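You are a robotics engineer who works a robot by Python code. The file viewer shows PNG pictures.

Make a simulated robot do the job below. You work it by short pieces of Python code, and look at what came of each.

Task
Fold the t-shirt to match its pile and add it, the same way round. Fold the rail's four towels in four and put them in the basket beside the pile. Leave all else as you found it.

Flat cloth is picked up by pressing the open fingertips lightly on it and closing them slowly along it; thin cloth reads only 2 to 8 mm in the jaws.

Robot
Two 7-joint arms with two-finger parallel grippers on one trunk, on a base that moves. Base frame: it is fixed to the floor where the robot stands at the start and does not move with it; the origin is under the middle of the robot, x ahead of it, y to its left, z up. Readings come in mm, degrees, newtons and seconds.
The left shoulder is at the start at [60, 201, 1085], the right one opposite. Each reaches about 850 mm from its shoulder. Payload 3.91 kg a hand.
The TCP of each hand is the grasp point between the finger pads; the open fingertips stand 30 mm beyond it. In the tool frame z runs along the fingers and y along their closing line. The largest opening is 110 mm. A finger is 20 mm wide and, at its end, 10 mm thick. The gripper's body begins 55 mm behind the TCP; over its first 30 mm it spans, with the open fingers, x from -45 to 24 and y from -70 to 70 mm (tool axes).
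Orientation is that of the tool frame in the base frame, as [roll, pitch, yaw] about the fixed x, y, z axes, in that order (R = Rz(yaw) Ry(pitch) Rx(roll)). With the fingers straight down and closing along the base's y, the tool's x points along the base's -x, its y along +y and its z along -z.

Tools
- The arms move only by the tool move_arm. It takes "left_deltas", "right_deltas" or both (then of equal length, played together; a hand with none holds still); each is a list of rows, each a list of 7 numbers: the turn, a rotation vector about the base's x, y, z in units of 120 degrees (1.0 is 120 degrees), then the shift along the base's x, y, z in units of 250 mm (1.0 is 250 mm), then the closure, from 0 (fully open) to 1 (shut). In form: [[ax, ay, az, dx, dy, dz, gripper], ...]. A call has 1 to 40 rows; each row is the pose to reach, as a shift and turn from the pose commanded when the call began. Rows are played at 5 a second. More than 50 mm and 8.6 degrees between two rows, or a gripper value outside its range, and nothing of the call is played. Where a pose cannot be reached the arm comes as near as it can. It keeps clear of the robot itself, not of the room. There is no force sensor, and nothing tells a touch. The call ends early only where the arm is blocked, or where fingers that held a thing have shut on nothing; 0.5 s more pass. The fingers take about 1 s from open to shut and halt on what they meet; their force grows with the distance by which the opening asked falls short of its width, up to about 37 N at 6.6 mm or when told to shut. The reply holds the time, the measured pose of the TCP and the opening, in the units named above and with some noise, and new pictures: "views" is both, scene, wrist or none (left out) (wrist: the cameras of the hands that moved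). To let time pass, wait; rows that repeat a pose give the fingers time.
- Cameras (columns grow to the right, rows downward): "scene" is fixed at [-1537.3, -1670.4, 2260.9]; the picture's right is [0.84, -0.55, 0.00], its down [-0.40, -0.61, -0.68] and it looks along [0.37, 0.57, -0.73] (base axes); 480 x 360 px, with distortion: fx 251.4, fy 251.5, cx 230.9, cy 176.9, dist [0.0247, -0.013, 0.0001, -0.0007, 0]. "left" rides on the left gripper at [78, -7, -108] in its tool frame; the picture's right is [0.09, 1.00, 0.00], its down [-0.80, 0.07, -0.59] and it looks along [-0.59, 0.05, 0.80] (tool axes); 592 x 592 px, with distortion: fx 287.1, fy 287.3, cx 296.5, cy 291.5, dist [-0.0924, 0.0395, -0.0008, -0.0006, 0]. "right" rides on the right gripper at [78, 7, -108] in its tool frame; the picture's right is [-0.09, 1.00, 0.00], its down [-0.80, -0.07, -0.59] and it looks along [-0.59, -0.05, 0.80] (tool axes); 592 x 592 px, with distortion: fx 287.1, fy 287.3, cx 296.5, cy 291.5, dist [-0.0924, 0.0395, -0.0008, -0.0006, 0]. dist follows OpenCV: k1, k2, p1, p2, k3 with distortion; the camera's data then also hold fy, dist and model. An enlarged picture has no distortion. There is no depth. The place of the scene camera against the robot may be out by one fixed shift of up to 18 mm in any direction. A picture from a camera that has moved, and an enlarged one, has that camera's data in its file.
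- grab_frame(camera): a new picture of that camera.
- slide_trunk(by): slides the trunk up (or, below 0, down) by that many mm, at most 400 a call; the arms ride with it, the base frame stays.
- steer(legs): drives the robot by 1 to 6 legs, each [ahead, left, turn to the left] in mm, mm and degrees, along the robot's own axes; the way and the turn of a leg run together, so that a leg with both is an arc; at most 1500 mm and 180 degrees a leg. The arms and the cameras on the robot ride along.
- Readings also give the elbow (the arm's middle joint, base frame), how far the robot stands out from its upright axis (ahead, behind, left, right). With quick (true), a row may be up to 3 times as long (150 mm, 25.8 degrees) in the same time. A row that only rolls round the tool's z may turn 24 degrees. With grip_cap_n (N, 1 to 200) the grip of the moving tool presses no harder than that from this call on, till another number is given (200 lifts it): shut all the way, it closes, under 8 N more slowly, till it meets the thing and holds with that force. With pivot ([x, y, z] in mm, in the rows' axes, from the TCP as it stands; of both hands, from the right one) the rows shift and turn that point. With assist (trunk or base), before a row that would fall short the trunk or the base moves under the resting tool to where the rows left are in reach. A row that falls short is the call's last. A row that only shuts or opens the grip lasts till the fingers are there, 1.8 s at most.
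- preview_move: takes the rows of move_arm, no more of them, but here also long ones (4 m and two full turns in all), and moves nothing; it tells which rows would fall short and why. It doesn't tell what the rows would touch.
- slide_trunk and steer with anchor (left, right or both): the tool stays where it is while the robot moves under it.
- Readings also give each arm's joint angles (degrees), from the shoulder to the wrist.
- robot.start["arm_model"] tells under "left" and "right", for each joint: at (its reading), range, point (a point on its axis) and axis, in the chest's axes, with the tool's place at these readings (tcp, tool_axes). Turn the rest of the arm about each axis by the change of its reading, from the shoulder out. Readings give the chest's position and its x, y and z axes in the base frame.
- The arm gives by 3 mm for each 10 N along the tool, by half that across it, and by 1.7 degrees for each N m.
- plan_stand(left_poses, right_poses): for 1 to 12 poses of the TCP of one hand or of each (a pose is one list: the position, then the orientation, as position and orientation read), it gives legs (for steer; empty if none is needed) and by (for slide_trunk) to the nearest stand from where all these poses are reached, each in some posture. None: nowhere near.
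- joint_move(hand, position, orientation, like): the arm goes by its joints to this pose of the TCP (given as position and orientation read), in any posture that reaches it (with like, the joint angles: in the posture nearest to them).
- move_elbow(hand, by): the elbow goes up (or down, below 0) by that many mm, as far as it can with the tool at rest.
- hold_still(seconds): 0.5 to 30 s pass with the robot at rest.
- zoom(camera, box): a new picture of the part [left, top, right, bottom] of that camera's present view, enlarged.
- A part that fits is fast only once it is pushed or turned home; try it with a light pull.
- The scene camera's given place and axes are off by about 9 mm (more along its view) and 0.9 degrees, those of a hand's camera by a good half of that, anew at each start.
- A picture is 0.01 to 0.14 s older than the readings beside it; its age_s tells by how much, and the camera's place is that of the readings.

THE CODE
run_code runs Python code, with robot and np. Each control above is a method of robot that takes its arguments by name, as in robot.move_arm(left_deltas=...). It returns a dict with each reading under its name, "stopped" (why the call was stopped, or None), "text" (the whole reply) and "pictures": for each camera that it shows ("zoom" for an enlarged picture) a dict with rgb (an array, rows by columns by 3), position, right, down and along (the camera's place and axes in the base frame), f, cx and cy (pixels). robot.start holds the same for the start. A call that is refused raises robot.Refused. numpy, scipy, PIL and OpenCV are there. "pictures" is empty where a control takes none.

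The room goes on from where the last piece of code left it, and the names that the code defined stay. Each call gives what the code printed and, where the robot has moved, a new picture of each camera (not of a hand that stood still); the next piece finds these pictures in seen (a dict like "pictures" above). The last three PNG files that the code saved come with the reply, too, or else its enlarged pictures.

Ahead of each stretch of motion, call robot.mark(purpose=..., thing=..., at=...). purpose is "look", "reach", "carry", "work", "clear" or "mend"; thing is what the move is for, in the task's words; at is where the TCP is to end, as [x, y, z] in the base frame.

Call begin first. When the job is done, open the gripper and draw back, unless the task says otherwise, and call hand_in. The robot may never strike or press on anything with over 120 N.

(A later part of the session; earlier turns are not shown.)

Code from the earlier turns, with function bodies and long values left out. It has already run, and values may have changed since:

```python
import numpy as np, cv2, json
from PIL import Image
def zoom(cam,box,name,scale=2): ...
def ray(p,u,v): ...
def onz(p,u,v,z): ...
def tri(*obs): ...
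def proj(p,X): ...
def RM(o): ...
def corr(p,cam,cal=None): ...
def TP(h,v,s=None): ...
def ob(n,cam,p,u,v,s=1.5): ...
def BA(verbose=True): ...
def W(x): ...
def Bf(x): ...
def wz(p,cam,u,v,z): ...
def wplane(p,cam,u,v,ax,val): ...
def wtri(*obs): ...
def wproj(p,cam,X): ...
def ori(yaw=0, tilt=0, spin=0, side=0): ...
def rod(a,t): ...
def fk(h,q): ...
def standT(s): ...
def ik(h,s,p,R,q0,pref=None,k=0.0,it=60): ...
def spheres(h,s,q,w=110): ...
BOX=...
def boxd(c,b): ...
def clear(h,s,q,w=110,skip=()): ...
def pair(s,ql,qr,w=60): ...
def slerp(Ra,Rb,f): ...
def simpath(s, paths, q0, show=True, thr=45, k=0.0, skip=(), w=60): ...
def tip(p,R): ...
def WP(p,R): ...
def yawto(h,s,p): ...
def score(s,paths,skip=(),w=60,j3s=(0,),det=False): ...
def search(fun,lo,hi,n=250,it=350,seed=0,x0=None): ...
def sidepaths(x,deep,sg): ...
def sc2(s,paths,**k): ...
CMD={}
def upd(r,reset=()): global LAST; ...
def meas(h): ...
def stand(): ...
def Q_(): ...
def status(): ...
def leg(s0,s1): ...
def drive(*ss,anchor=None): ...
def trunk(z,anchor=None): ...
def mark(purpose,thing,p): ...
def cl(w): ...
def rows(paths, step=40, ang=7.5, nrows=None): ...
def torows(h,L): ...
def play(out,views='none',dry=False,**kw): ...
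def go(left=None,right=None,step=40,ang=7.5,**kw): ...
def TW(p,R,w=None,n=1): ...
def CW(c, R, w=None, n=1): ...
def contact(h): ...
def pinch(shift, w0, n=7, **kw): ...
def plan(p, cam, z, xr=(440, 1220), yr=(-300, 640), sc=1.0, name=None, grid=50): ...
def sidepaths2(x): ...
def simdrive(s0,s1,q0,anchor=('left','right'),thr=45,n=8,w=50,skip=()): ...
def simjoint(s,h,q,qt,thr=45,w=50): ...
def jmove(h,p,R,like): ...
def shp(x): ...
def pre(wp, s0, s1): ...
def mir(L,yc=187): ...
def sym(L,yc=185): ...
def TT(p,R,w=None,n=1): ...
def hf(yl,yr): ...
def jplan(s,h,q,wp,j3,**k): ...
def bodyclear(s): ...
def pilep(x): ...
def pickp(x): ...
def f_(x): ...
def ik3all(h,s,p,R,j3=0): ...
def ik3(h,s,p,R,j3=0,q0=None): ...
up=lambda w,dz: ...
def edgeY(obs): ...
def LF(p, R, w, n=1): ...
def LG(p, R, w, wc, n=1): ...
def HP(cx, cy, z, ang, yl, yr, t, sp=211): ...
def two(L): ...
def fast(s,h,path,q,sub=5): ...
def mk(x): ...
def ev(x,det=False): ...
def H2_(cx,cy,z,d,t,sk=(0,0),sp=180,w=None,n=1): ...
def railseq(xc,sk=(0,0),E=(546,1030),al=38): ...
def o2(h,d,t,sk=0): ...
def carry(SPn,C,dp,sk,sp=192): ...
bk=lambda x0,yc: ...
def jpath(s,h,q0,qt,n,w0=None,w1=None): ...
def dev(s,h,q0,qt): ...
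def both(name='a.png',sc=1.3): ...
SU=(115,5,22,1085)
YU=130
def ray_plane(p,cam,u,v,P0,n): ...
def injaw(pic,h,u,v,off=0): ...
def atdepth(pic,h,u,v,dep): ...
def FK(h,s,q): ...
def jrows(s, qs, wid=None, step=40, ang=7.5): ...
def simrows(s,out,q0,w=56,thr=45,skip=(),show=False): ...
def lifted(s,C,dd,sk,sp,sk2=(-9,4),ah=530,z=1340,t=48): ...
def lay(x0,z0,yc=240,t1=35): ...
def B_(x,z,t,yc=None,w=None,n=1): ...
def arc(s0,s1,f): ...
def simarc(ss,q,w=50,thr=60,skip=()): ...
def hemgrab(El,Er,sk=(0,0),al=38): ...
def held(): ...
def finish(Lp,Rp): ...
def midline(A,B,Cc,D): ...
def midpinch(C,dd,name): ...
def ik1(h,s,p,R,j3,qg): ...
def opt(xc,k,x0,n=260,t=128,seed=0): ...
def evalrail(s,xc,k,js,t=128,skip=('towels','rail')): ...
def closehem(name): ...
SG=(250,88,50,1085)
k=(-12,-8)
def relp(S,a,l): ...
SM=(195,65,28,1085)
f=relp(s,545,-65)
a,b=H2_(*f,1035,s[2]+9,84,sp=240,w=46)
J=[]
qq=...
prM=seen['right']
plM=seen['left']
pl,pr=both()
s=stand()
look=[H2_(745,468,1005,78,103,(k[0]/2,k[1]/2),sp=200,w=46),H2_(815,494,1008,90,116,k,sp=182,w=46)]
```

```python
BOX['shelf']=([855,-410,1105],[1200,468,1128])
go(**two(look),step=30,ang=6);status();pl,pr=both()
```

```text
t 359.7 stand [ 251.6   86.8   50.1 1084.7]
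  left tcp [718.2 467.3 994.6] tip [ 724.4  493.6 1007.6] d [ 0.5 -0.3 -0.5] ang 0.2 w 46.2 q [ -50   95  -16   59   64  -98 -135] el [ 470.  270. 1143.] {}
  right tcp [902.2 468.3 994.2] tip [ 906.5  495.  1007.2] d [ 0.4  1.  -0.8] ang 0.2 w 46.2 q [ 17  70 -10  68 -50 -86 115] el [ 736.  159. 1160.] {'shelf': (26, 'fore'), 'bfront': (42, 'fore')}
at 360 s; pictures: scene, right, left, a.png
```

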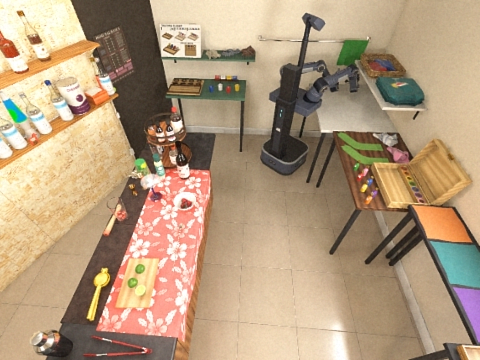

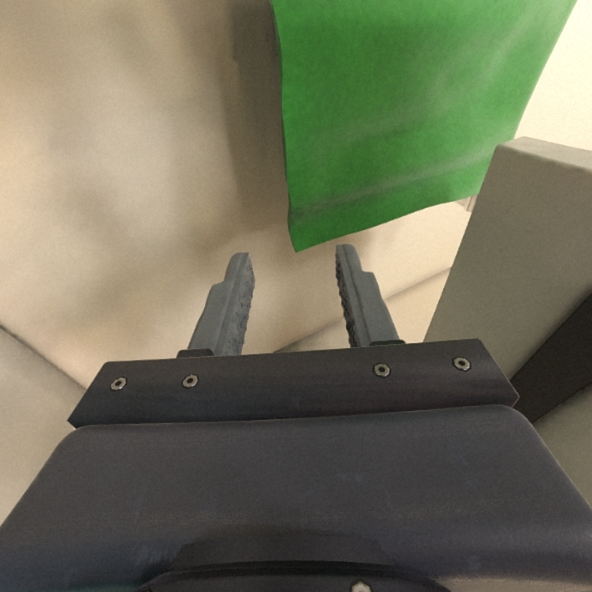

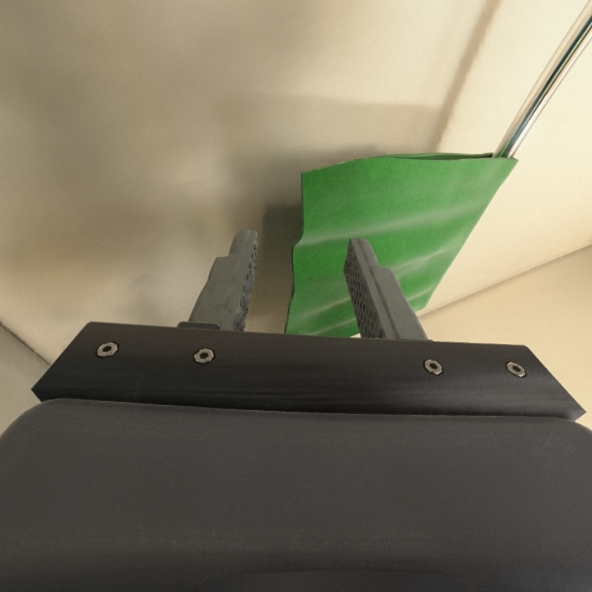

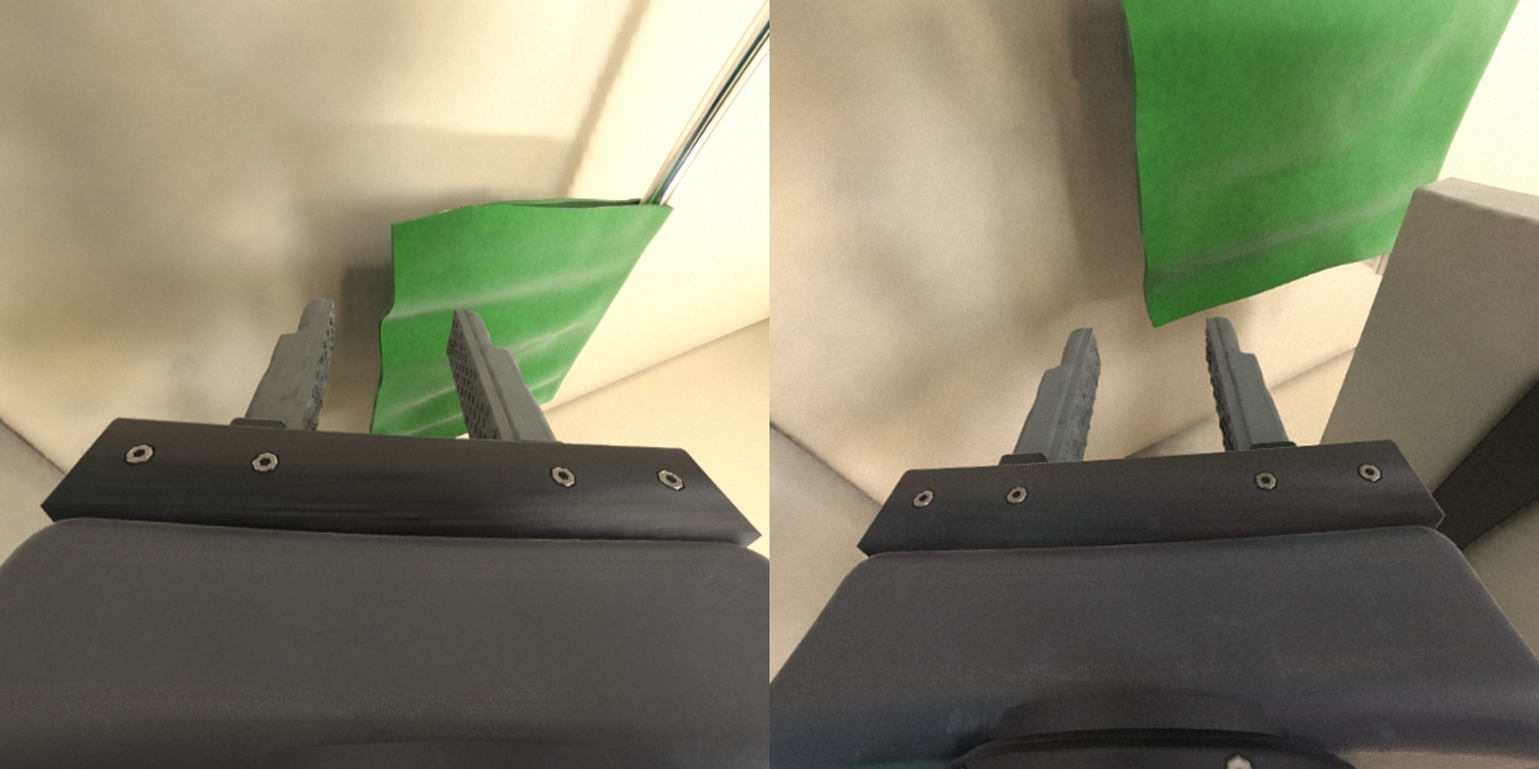

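```python
print('bracket top edge',[wz(pr,'right',*uv,1106).round() for uv in ((590,292),(520,398))],'low edge at 1096/1086',[wz(pr,'right',*uv,z).round() for z in (1096,1086) for uv in ((590,386),(533,422))])
print([wz(pl,'left',*uv,1032).round() for uv in ((302,173),(303,200),(303,232),(294,250))])
print([wz(pr,'right',*uv,1031).round() for uv in ((296,251),(289,222),(289,200),(285,150))])
```

```text
bracket top edge [array([ 900.,  399., 1106.]), array([ 985.,  388., 1106.])] low edge at 1096/1086 [array([ 934.,  374., 1096.]), array([ 981.,  375., 1096.]), array([ 924.,  374., 1086.]), array([ 968.,  375., 1086.])]
[array([ 710.,  548., 1032.]), array([ 726.,  543., 1032.]), array([ 749.,  538., 1032.]), array([ 773.,  548., 1032.])]
[array([ 940.,  545., 1031.]), array([ 918.,  552., 1031.]), array([ 898.,  547., 1031.]), array([ 864.,  545., 1031.])]
at 360 s; pictures: none, as the robot has not moved
```

```python
BOX['bracket']=([880,368,1088],[1200,402,1108])
P=hemgrab((738,543,1032),(918,550,1031),k);q1=simpath(stand(),P,Q_(),w=46,skip=('towels',))
pull=[H2_(790,522,1056,90,123,k),H2_(712,487,1066,85,116,k),H2_(680,450,1185,76,101,(-8,-4)),H2_(672,425,1320,64,88,(-3,0))]
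q1=simpath(stand(),two(pull),q1,w=10,skip=('towels',))
mark('reach','green towel',P['left'][-1][0])
go(**P);status();pl,pr=both()
```

```text
0 l [ 732  528 1020] q [ -42  100  -25   47   57  -95 -138] el [ 469  301 1107]  {} 
0 r [ 914  535 1019] q [ 14  84  -4  41 -45 -82 121] el [ 722  195 1090]  {'shelf': (28, 'fore')} (29, 'body', 'cam')
1 l [ 732  540 1041] q [ -42   97  -26   49   56  -94 -138] el [ 467  306 1123]  {} 
1 r [ 914  547 1040] q [ 13  83  -4  41 -45 -80 122] el [ 718  199 1100]  {'shelf': (43, 'body')} (29, 'body', 'cam')
0 l [ 694  497 1040] q [ -49   90  -21   67   60  -99 -132] el [ 460  280 1173]  {} 
0 r [ 876  497 1040] q [ 13  70  -6  68 -46 -87 113] el [ 725  170 1170]  {'shelf': (34, 'fore'), 'bracket': (19, 'body')} (29, 'body', 'cam')
1 l [ 614  469 1053] q [ -53   76  -17   95   62 -102 -118] el [ 429  271 1250]  {} 
1 r [ 795  453 1053] q [  9  56  -6  98 -41 -90  97] el [ 703  148 1246]  {'shelf': (28, 'body'), 'bracket': (18, 'body')} (29, 'body', 'cam')
2 l [ 582  444 1179] q [ -59   46  -11  110   64  -88 -130] el [ 303  281 1377]  {} 
2 r [ 758  400 1179] q [ -1  22  -9 119 -36 -62  97] el [ 606   31 1380]  {'shelf': (44, 'body')} (29, 'body', 'cam')
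3 l [ 577  438 1321] q [ -61   24   -6  100   77  -71 -163] el [ 182  307 1416]  {} 
3 r [ 740  359 1321] q [-10  -5  -2 112 -21 -11  91] el [ 516  -98 1399]  {} (31, 'body', 'cam')
t 361.7 stand [ 251.6   86.8   50.1 1084.7]
  left tcp [ 732.   539.9 1040.1] tip [ 738.3  563.  1058.2] d [ 0.2  0.  -0.8] ang 0.3 w 46.2 q [ -43   96  -26   51   56  -94 -137] el [ 469.  306. 1129.] {'towels': (-6, 'fing')}
  right tcp [ 913.3  546.9 1039. ] tip [ 917.5  570.3 1057.3] d [-0.5  0.3 -0.7] ang 0.0 w 46.2 q [ 13  81  -3  44 -45 -81 120] el [ 721.  198. 1108.] {'shelf': (41, 'body'), 'towels': (-6, 'fing'), 'bracket': (42, 'body')}
at 362 s; pictures: scene, right, left, a.png
```

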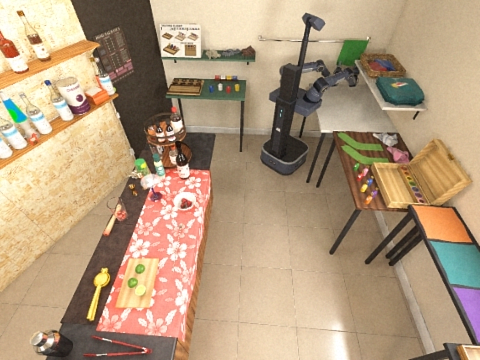

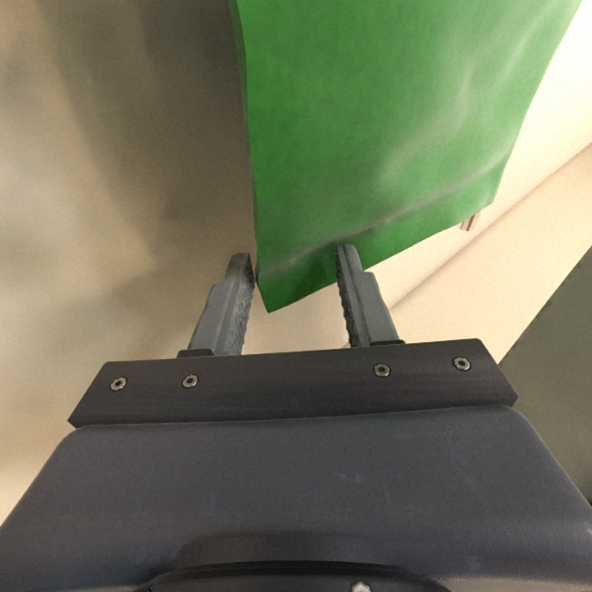

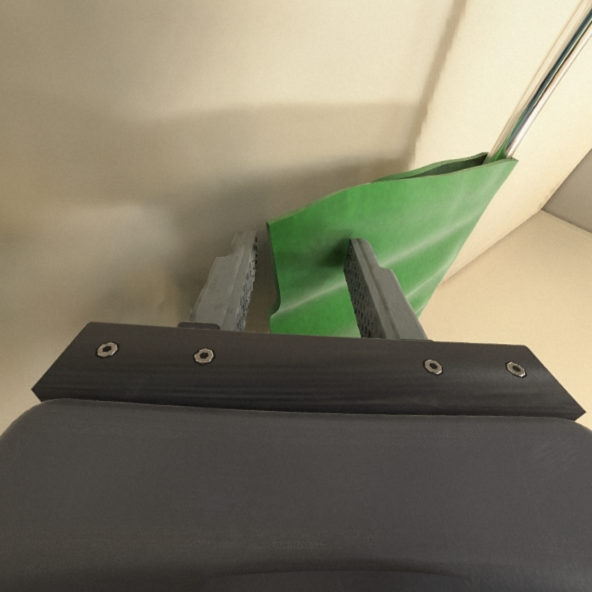

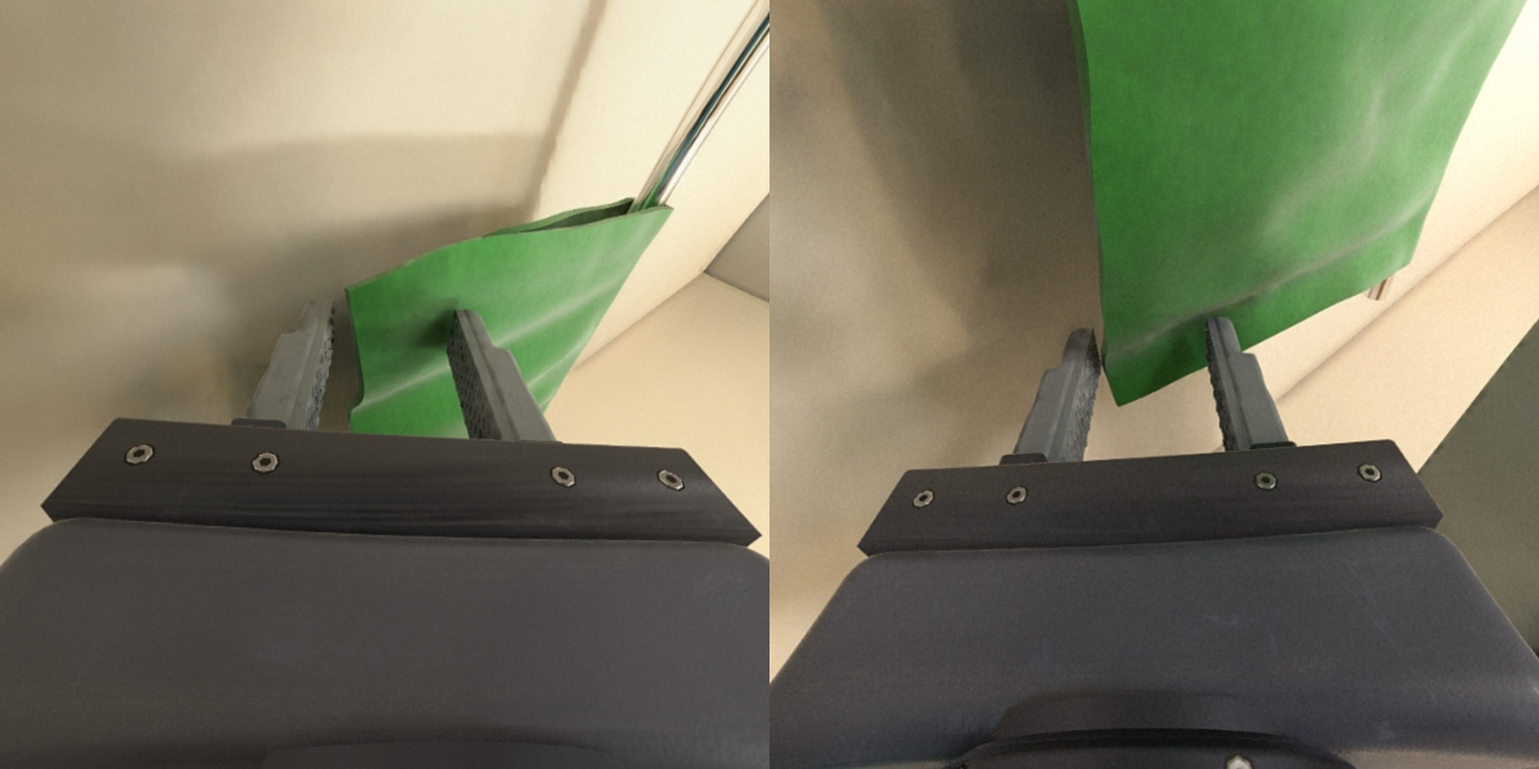

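```python
closehem('green towel')
```

```text
t 363.6 stand [ 251.6   86.8   50.1 1084.7]
  left tcp [ 732.2  537.5 1042.9] tip [ 738.4  560.6 1061. ] d [ 0.4  0.6 -1. ] ang 0.2 w 3.0 q [ -43   96  -26   51   56  -95 -137] el [ 469.  304. 1131.] {'towels': (-10, 'fing')}
  right tcp [ 913.6  544.1 1042. ] tip [ 917.8  567.5 1060.3] d [-0.3  0.5 -0.7] ang 0.1 w 5.9 q [ 13  80  -3  45 -45 -81 120] el [ 723.  197. 1112.] {'shelf': (38, 'body'), 'towels': (-16, 'fing'), 'bracket': (38, 'body')}
at 364 s; pictures: scene, right, left, x.png
```

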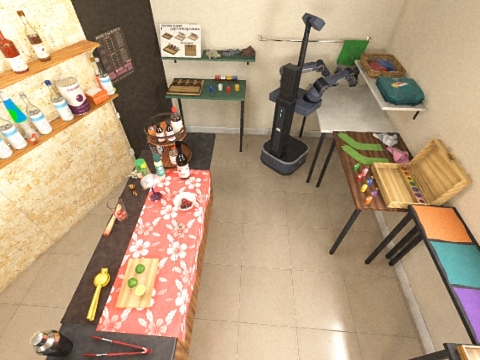

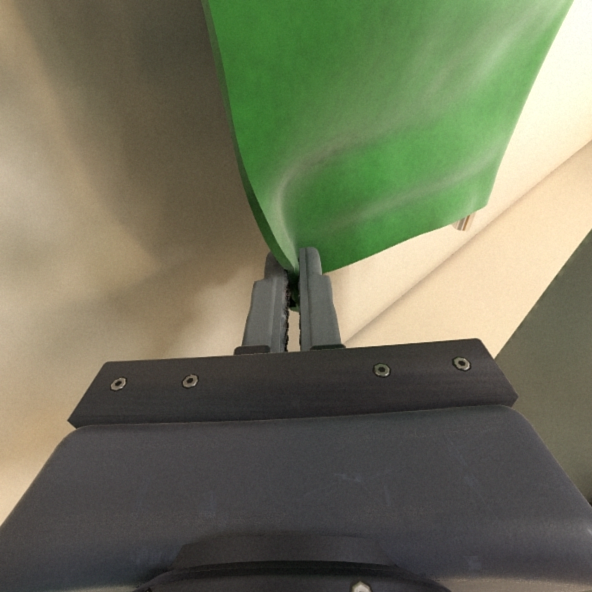

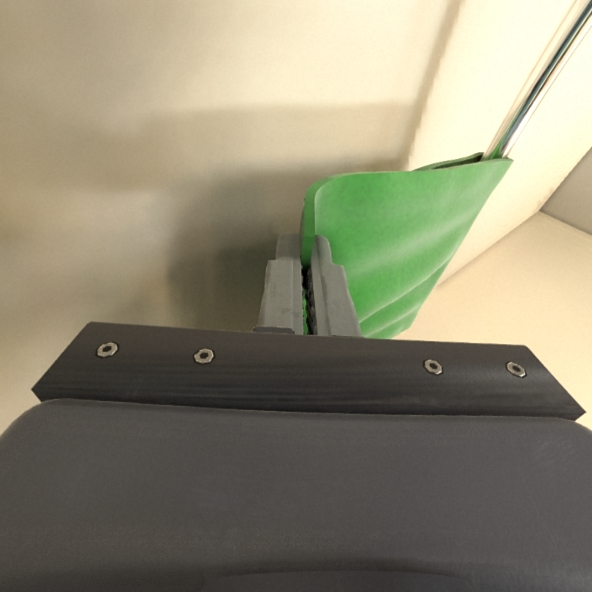

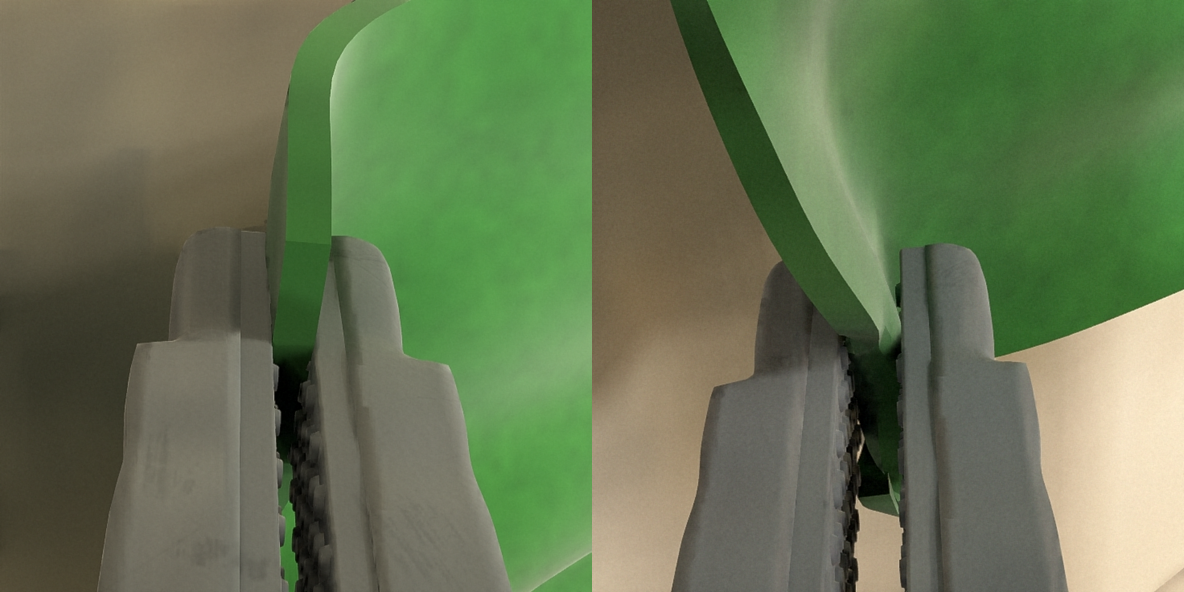

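```python
pull=[H2_(780,540,1054,90,125,k),H2_(705,500,1066,85,117,k),H2_(676,455,1185,76,101,(-8,-4)),H2_(672,425,1320,64,88,(-3,0))]
q1=simpath(stand(),two(pull),Q_(),w=10,skip=('towels',))
simarc([stand(),(95,-15,38,1085),SU],q1,w=10,skip=('towels',))
mark('carry','green towel',(640,150,1322))
go(**two(pull),step=30,ang=6,views='wrist');held();status()
p=zoom('scene',[300,20,390,90],'a.png',2)
```

```text
0 l [ 684  516 1037] q [ -47   90  -23   68   59 -100 -129] el [ 460  291 1169]  {} 
0 r [ 866  516 1037] q [ 12  73  -4  65 -45 -87 112] el [ 721  181 1157]  {'shelf': (38, 'body'), 'bracket': (30, 'body')} (28, 'body', 'cam')
1 l [ 607  482 1053] q [ -52   76  -18   96   60 -103 -116] el [ 430  279 1249]  {} 
1 r [ 788  466 1053] q [  9  58  -5  97 -40 -90  95] el [ 703  155 1239]  {'shelf': (35, 'body'), 'bracket': (28, 'body')} (29, 'body', 'cam')
2 l [ 578  449 1179] q [ -59   46  -12  110   64  -88 -130] el [ 301  283 1378]  {} 
2 r [ 754  405 1179] q [  0  22  -7 119 -35 -61  96] el [ 607   32 1379]  {} (29, 'body', 'cam')
3 l [ 577  438 1321] q [ -61   24   -6  100   77  -70 -163] el [ 182  307 1417]  {} 
3 r [ 740  359 1321] q [ -9  -5  -1 112 -22 -11  92] el [ 516  -98 1400]  {} (31, 'body', 'cam')
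leg [-183.7, 35.8, -12.1] mid [ 176.   32.   44. 1085.] {'left': {}, 'right': {}} (55, 'chest-table', '', 0)
leg [27.4, 7.3, -16.0] mid [ 104.   -4.   30. 1085.] {'left': {}, 'right': {}} (129, 'base-leg', (-282, 240), 0)
widths (3.0, 4.4)
t 367.7 stand [ 251.6   86.8   50.1 1084.1]
  left tcp [ 576.2  438.6 1321.1] tip [ 590.8  464.7 1320.1] d [-0.4  0.4  0.1] ang 0.5 w 3.0 q [ -65   23  -11  100   78  -69 -163] el [ 178.  300. 1418.] {}
  right tcp [ 738.9  358.7 1321.4] tip [ 752.   385.7 1320.5] d [-0.8  0.1  0.4] ang 0.3 w 4.4 q [ -9  -6   0 113 -20 -11  90] el [ 515. -100. 1398.] {}
at 368 s; pictures: scene, right, left, a.png
```

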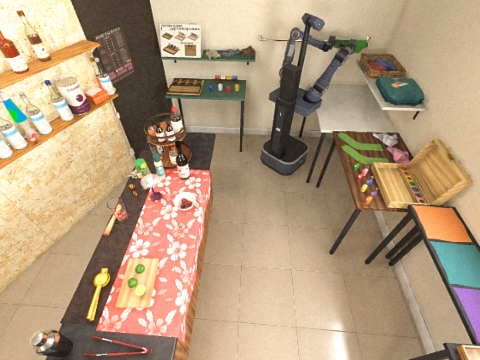

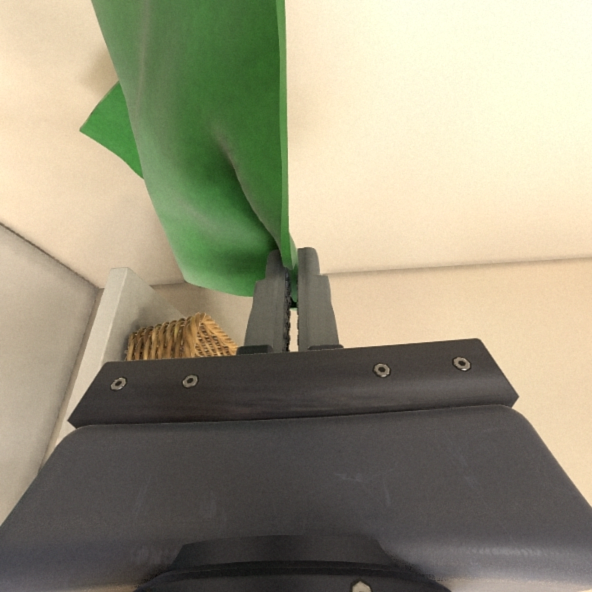

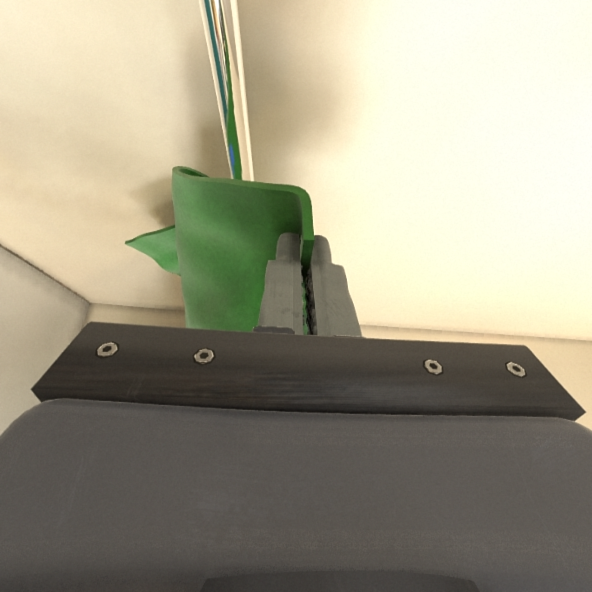

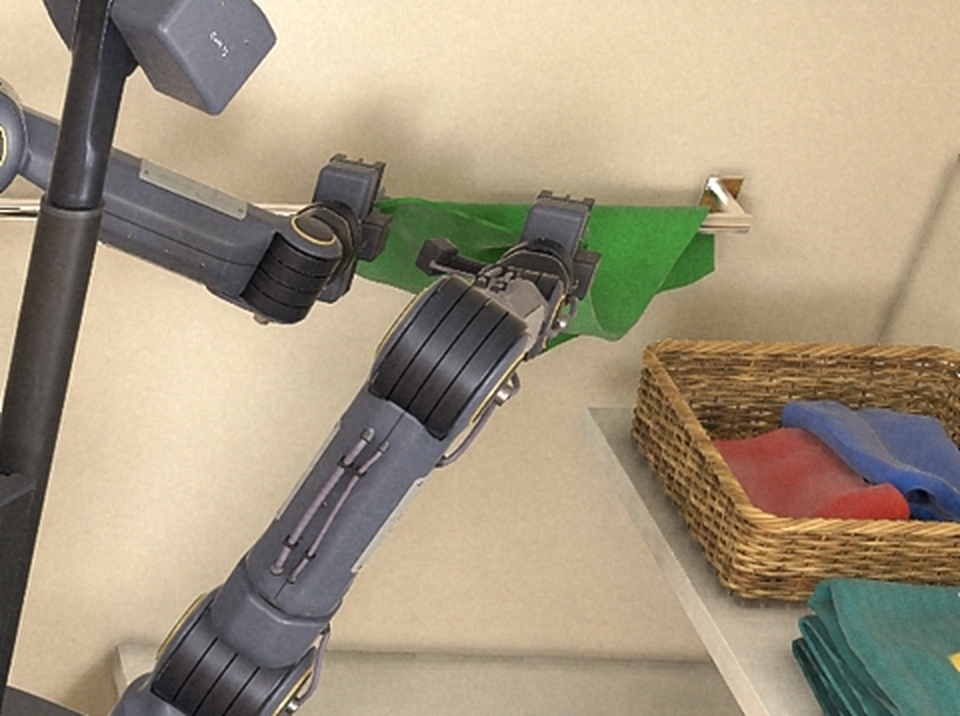

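```python
s1=(85,-150,46,1085);simarc([stand(),s1,SU],Q_(),w=10,skip=('towels',))
drive(s1,SU);held();status()
p=zoom('scene',[300,30,390,120],'a.png',2)
```

```text
leg [-287.6, -34.4, -4.1] mid [ 170.  -33.   48. 1084.] {'left': {}, 'right': {}} (54, 'chest-table', '', 0)
leg [112.4, 112.5, -24.0] mid [  92.  -71.   34. 1085.] {'left': {}, 'right': {}} (127, 'base-leg', (530, -232), 0)
widths (3.0, 4.4)
t 371.6 stand [ 121.6    9.1   21.7 1084.3]
  left tcp [ 571.4  165.8 1320.8] tip [ 596.7  182.  1319.8] d [0. 0. 0.] ang 0.0 w 3.0 q [ -65   23  -11  100   78  -69 -163] el [ 155.  231. 1418.] {}
  right tcp [ 677.7   18.8 1320.7] tip [ 702.    36.3 1319.7] d [0. 0. 0.] ang 0.0 w 4.4 q [ -9  -6   0 113 -20 -11  90] el [ 264. -280. 1398.] {}
at 372 s; pictures: scene, right, left, a.png
```

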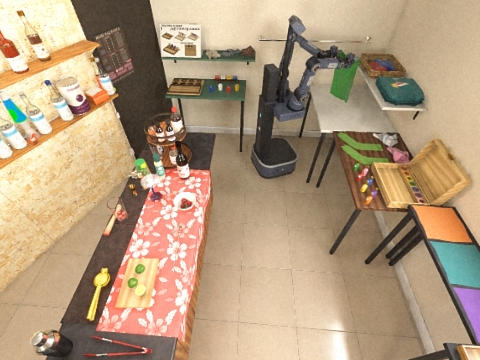

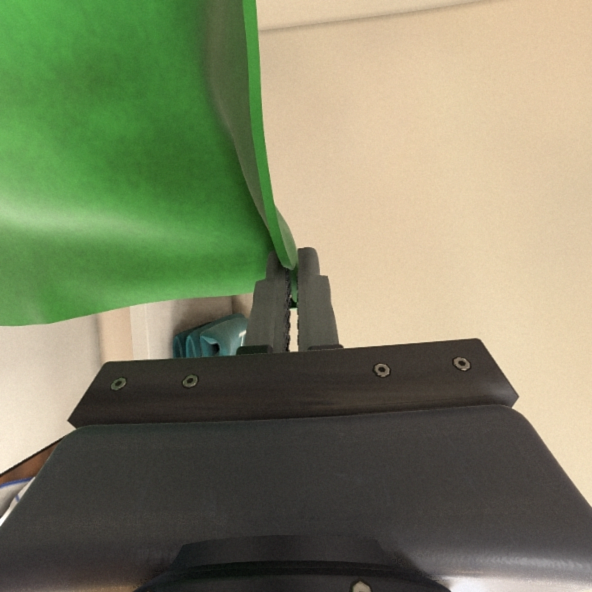

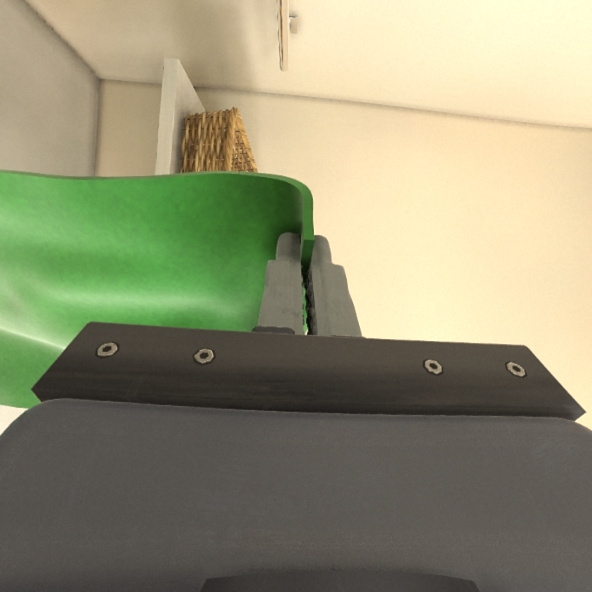

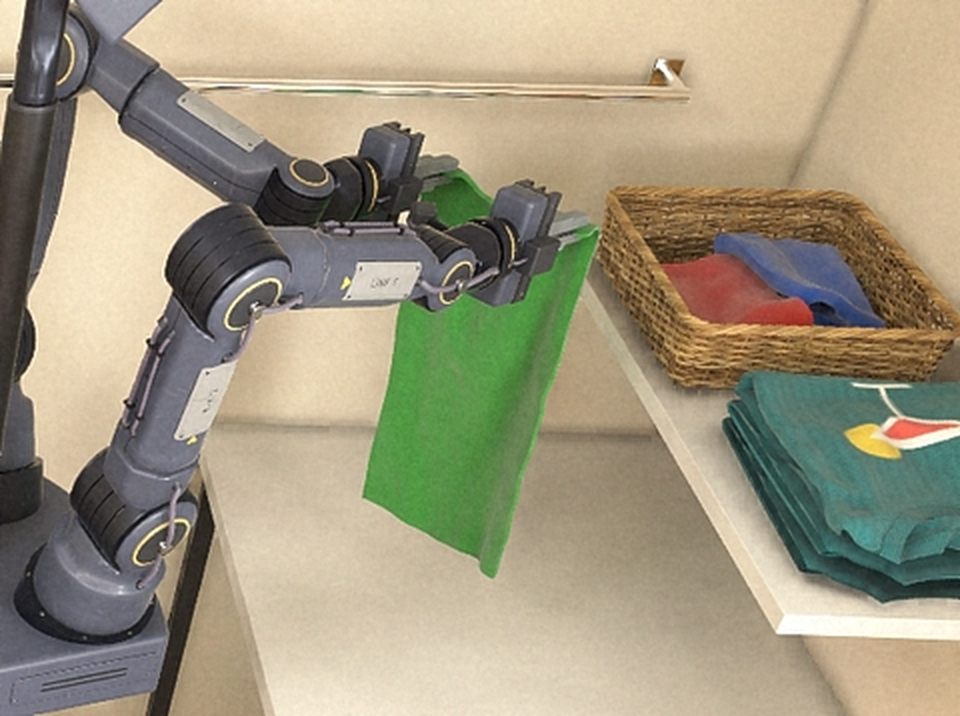

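```python
uf=[H2_(565,YU,1245,0,90,sp=186),H2_(568,YU,1215,0,90,sp=188,n=3),H2_(686,YU,1090,0,88,sp=190),H2_(813,YU,958,0,80,sp=190),H2_(703,YU,885,0,66,sp=190)]
R1=rows(two(uf[:1]),step=20,ang=4.5);save=dict(CMD)
for h in CMD: CMD[h]=R1[h][-1][:2]
R2=rows(two(uf[1:]),step=30);CMD.update(save);RR={h:R1[h]+R2[h] for h in R1}
q=simrows(stand(),RR,Q_(),w=10)
print(play(RR,dry=True)['text'][:100])
```

```text
30 rows {'left': [-27, 64, -16, 104, 0, -46, -95], 'right': [15, 62, 27, 121, 30, -86, 50]} {'left': {}, 'right': {}} (24, 'flange', 'cam') err 0.3 zmin 885 maxdq 28
30 rows: every row is in reach
every row is in reach
at 374 s; pictures: scene
```

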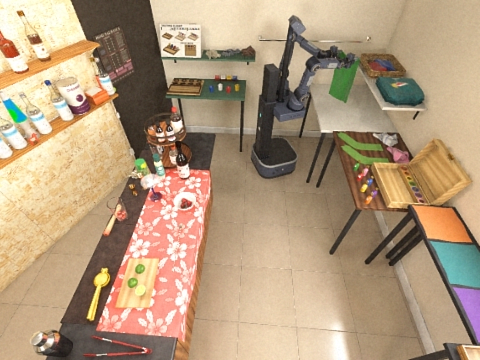

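```python
mark('work','green towel',(uf[-1][0][0]+uf[-1][1][0])/2)
r=play(RR,views='wrist');held();status()
p=zoom('scene',[312,88,362,126],'a.png',2)
a=zoom('left',[236,180,376,320],'x.png',1);b=zoom('right',[226,190,366,330],'x.png',1);Image.fromarray(np.hstack([a['rgb'],b['rgb']])).save('x.png')
p2=zoom('scene',[325,90,350,115],'b.png',2)
```

```text
widths (3.0, 4.4)
t 381.1 stand [ 121.6    9.1   21.7 1083.8]
  left tcp [675.6 224.9 897.2] tip [703.  224.8 885. ] d [-0.  -0.1 -0. ] ang 0.3 w 3.0 q [-28  64 -16 104  -1 -46 -94] el [ 379.  243. 1274.] {}
  right tcp [675.2  34.6 897.6] tip [702.7  34.6 885.5] d [-0.4 -0.4  0.4] ang 0.4 w 4.4 q [ 17  63  29 122  29 -88  48] el [ 568. -174. 1199.] {}
at 381 s; pictures: scene, right, left, a.png, x.png, b.png
```

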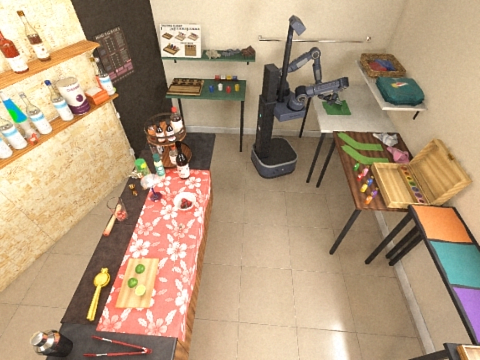

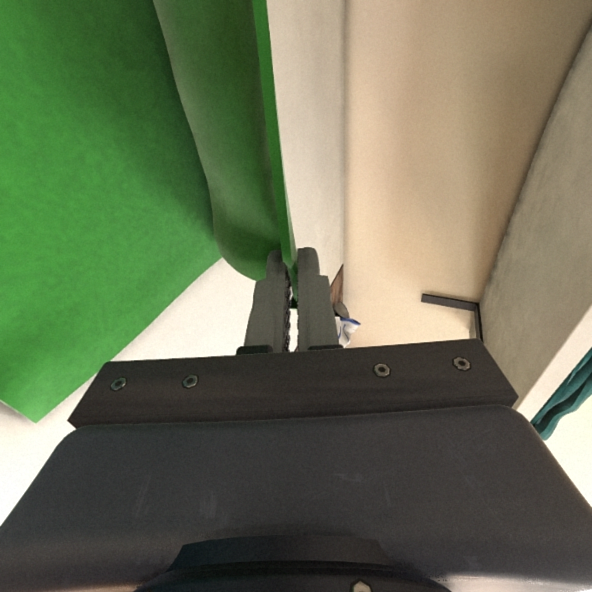

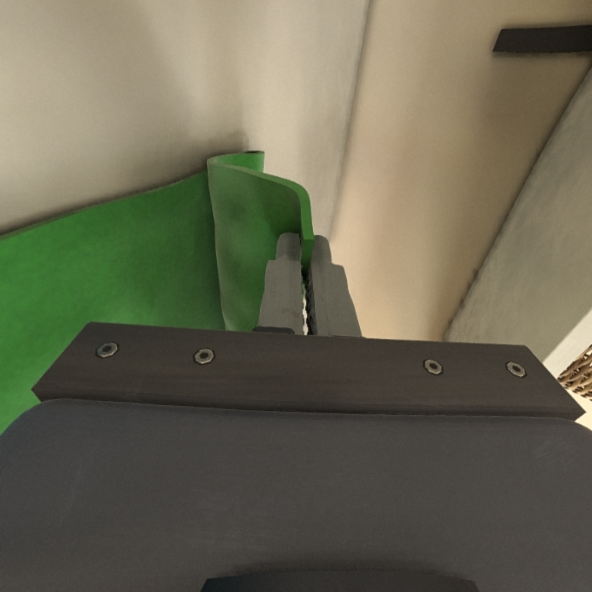

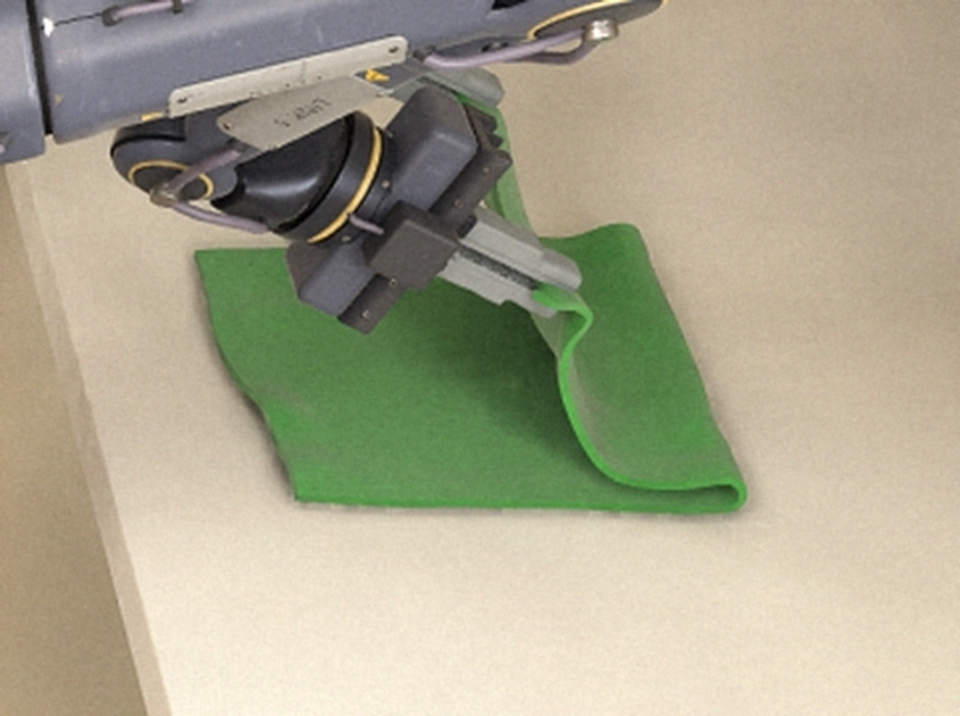

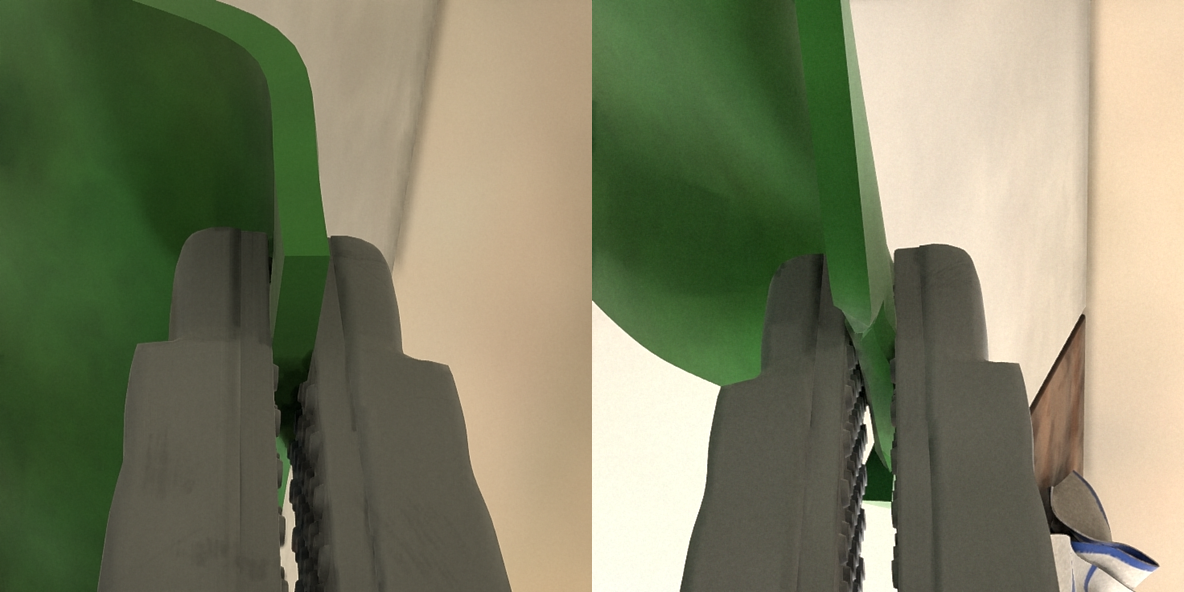

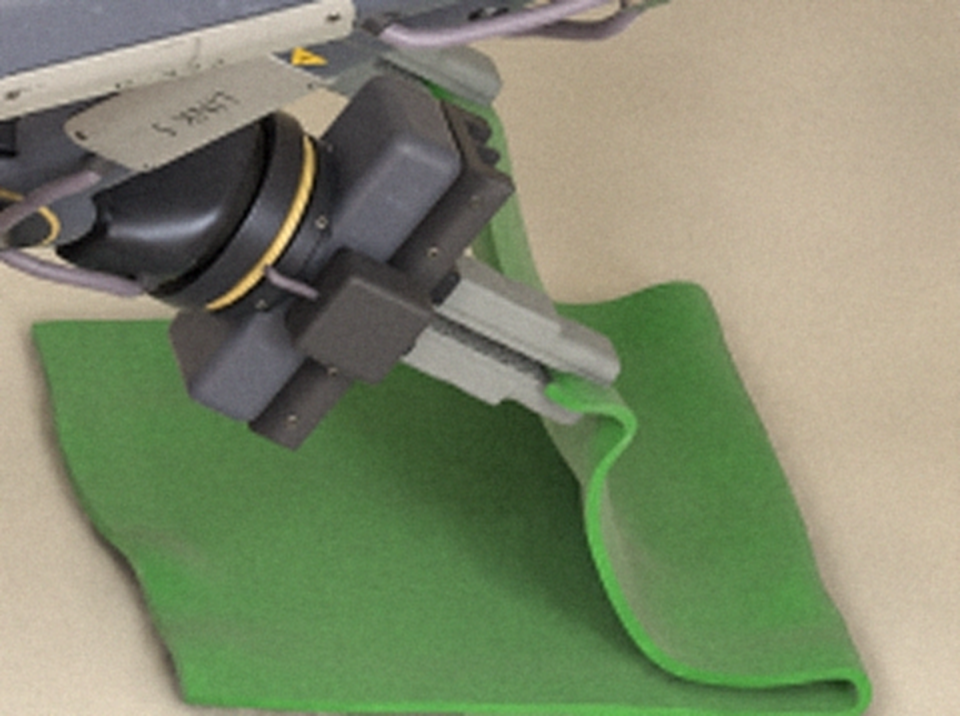

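```python
print('lower L',wz(p,'scene',196,251,785),'lower R',wz(p,'scene',296,499,785),'mid',wz(p,'scene',225,362,785),'fold R',wz(p,'scene',746,495,790),'fold L',wz(p,'scene',635,227,795))
pr=seen['right'];pl=seen['left']
print('right corner',wz(pr,'right',36,422,784),wz(pr,'right',222,258,784),'left edge',wz(pl,'left',0,235,784),wz(pl,'left',200,170,784))
for dep in (15,22,30): print(dep,atdepth(a,'left',305,256,dep).round(),atdepth(b,'right',285,502,dep).round())
print(wtri((p2,'scene',549,392),(b,'right',285,502)))
```

```text
lower L [571.4 231.1 785. ] lower R [584.5 -14.7 785. ] mid [568.8 116.7 785. ] fold R [820.1  -3.3 790. ] fold L [817.6 255.3 795. ]
right corner [587.8 -10.2 784. ] [758.   -8.6 784. ] left edge [625.1 240.4 784. ] [748.7 242.2 784. ]
15 [690. 240. 892.] [688.  15. 890.]
22 [683. 244. 894.] [682.  21. 893.]
30 [676. 248. 897.] [675.  27. 897.]
(array([684.7,  17.9, 891.5]), [0.5, 0.5])
at 381 s; pictures: none, as the robot has not moved
```

```python
fin,rel=finish((603,212),(616,15))
q=simpath(stand(),{h:fin[h]+rel[h] for h in fin},Q_(),w=30)
go(**fin,step=25);held();status()
p=zoom('scene',[312,88,362,126],'a.png',2)
```

```text
0 l [578 212 822] q [-28  69 -16 117   2 -52 -95] el [ 395  232 1251]  {'table': (15, 'body')} 
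0 r [591  15 823] q [ 19  73  27 129  29 -93  55] el [ 584 -163 1141]  {'table': (16, 'body')} (39, 'body', 'cam')
1 l [576 212 825] q [-28  68 -16 118   2 -52 -95] el [ 393  232 1254]  {'table': (16, 'body')} 
1 r [589  15 826] q [ 18  73  27 129  30 -93  55] el [ 583 -163 1142]  {'table': (17, 'body')} (42, 'body', 'cam')
2 l [548 212 837] q [-29  66 -16 124   2 -56 -95] el [ 386  233 1266]  {'table': (21, 'body')} 
2 r [563  15 838] q [ 17  74  29 133  32 -99  57] el [ 584 -152 1141]  {'table': (21, 'body'), 'self': (35, 'wrist')} (42, 'body', 'cam')
3 l [546 212 877] q [-31  58 -17 127   3 -51 -96] el [ 357  236 1305]  {'table': (44, 'body')} 
3 r [567  12 879] q [ 17  66  34 137  38 -97  54] el [ 574 -169 1181]  {'table': (40, 'body'), 'self': (38, 'wrist')} (42, 'body', 'cam')
4 l [553 212 897] q [-33  54 -17 127   4 -47 -96] el [ 340  237 1322]  {} 
4 r [681  20 923] q [ 27  50  44 116  64 -63  20] el [ 532 -241 1250]  {} (43, 'body', 'cam')
widths (3.0, 4.4)
t 382.8 stand [ 121.6    9.1   21.7 1084. ]
  left tcp [577.9 209.9 823. ] tip [602.5 209.8 805.8] d [-0.5 -2.1  0.8] ang 0.2 w 3.0 q [-28  68 -15 117   2 -52 -96] el [ 394.  234. 1252.] {'table': (18, 'body')}
  right tcp [590.6  15.7 823.4] tip [615.2  15.8 806.2] d [-0.8  0.7  0.2] ang 0.2 w 4.4 q [ 19  73  27 129  29 -94  55] el [ 584. -163. 1139.] {'table': (18, 'body')}
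at 383 s; pictures: scene, right, left, a.png
```

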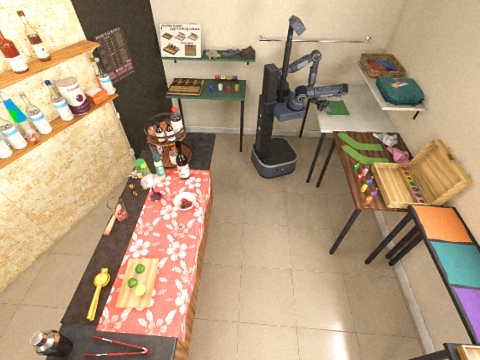

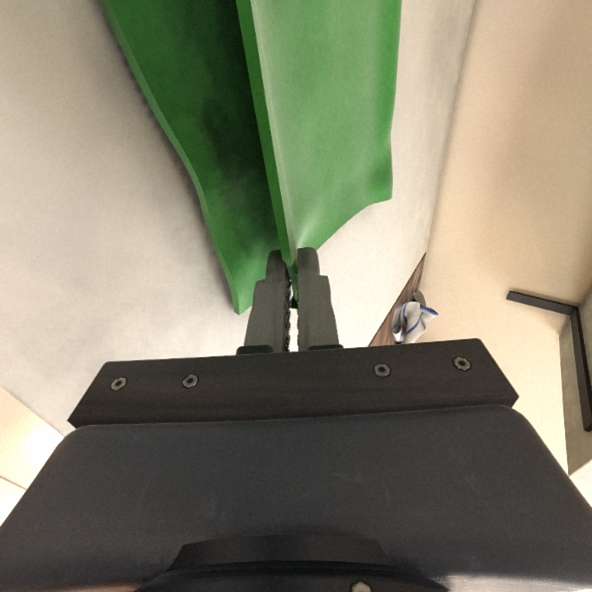

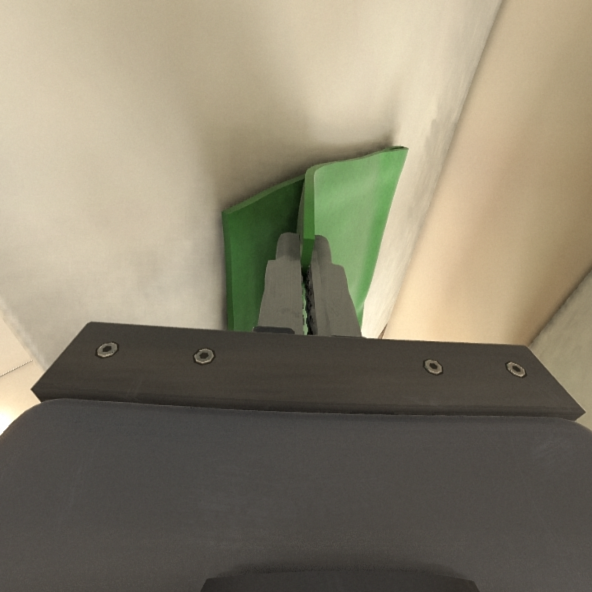

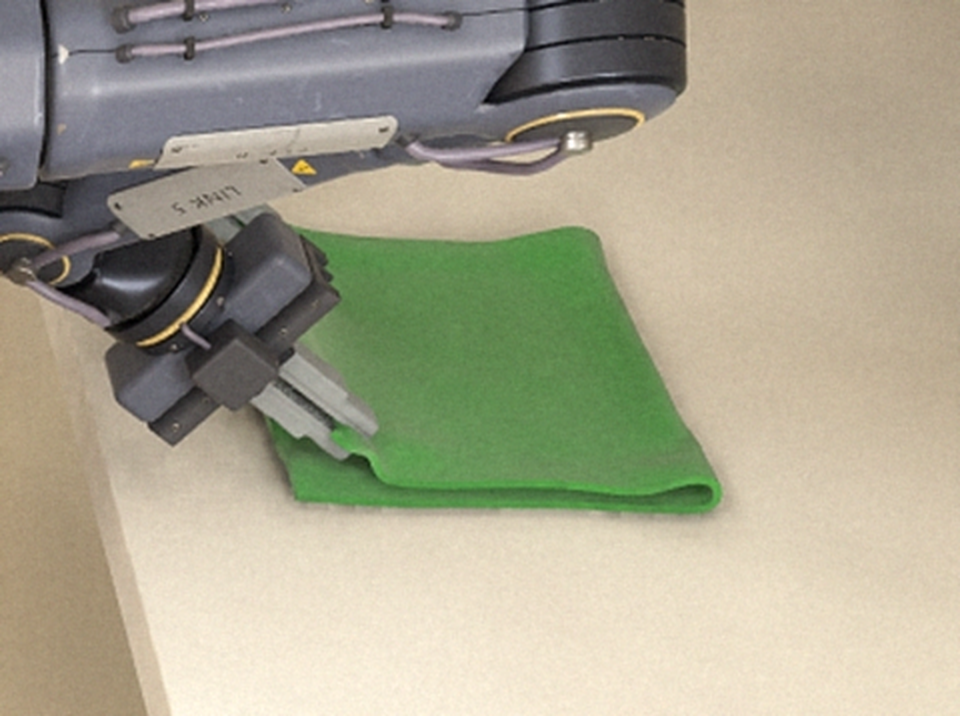

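```python
fin,rel=finish((602,211),(615,15))
rel['right'][-1]=TW((725,20,900),o2('right',0,40),56)
mark('clear','green towel',rel['left'][-1][0])
go(**rel);pl,pr=both();status()
p=zoom('scene',[312,88,362,126],'b.png',2)
```

```text
t 385.8 stand [ 121.6    9.1   21.7 1083.5]
  left tcp [552.7 210.3 897.6] tip [577.2 210.3 880.3] d [ 0.3 -0.7  0.4] ang 0.3 w 56.2 q [-33  53 -17 127   4 -46 -97] el [ 337.  237. 1324.] {}
  right tcp [705.1  19.1 922.2] tip [724.3  19.2 899.2] d [-0.6 -0.9 -0.8] ang 0.3 w 56.2 q [ 28  50  44 112  64 -61  16] el [ 534. -244. 1246.] {}
at 386 s; pictures: scene, right, left, a.png, b.png
```

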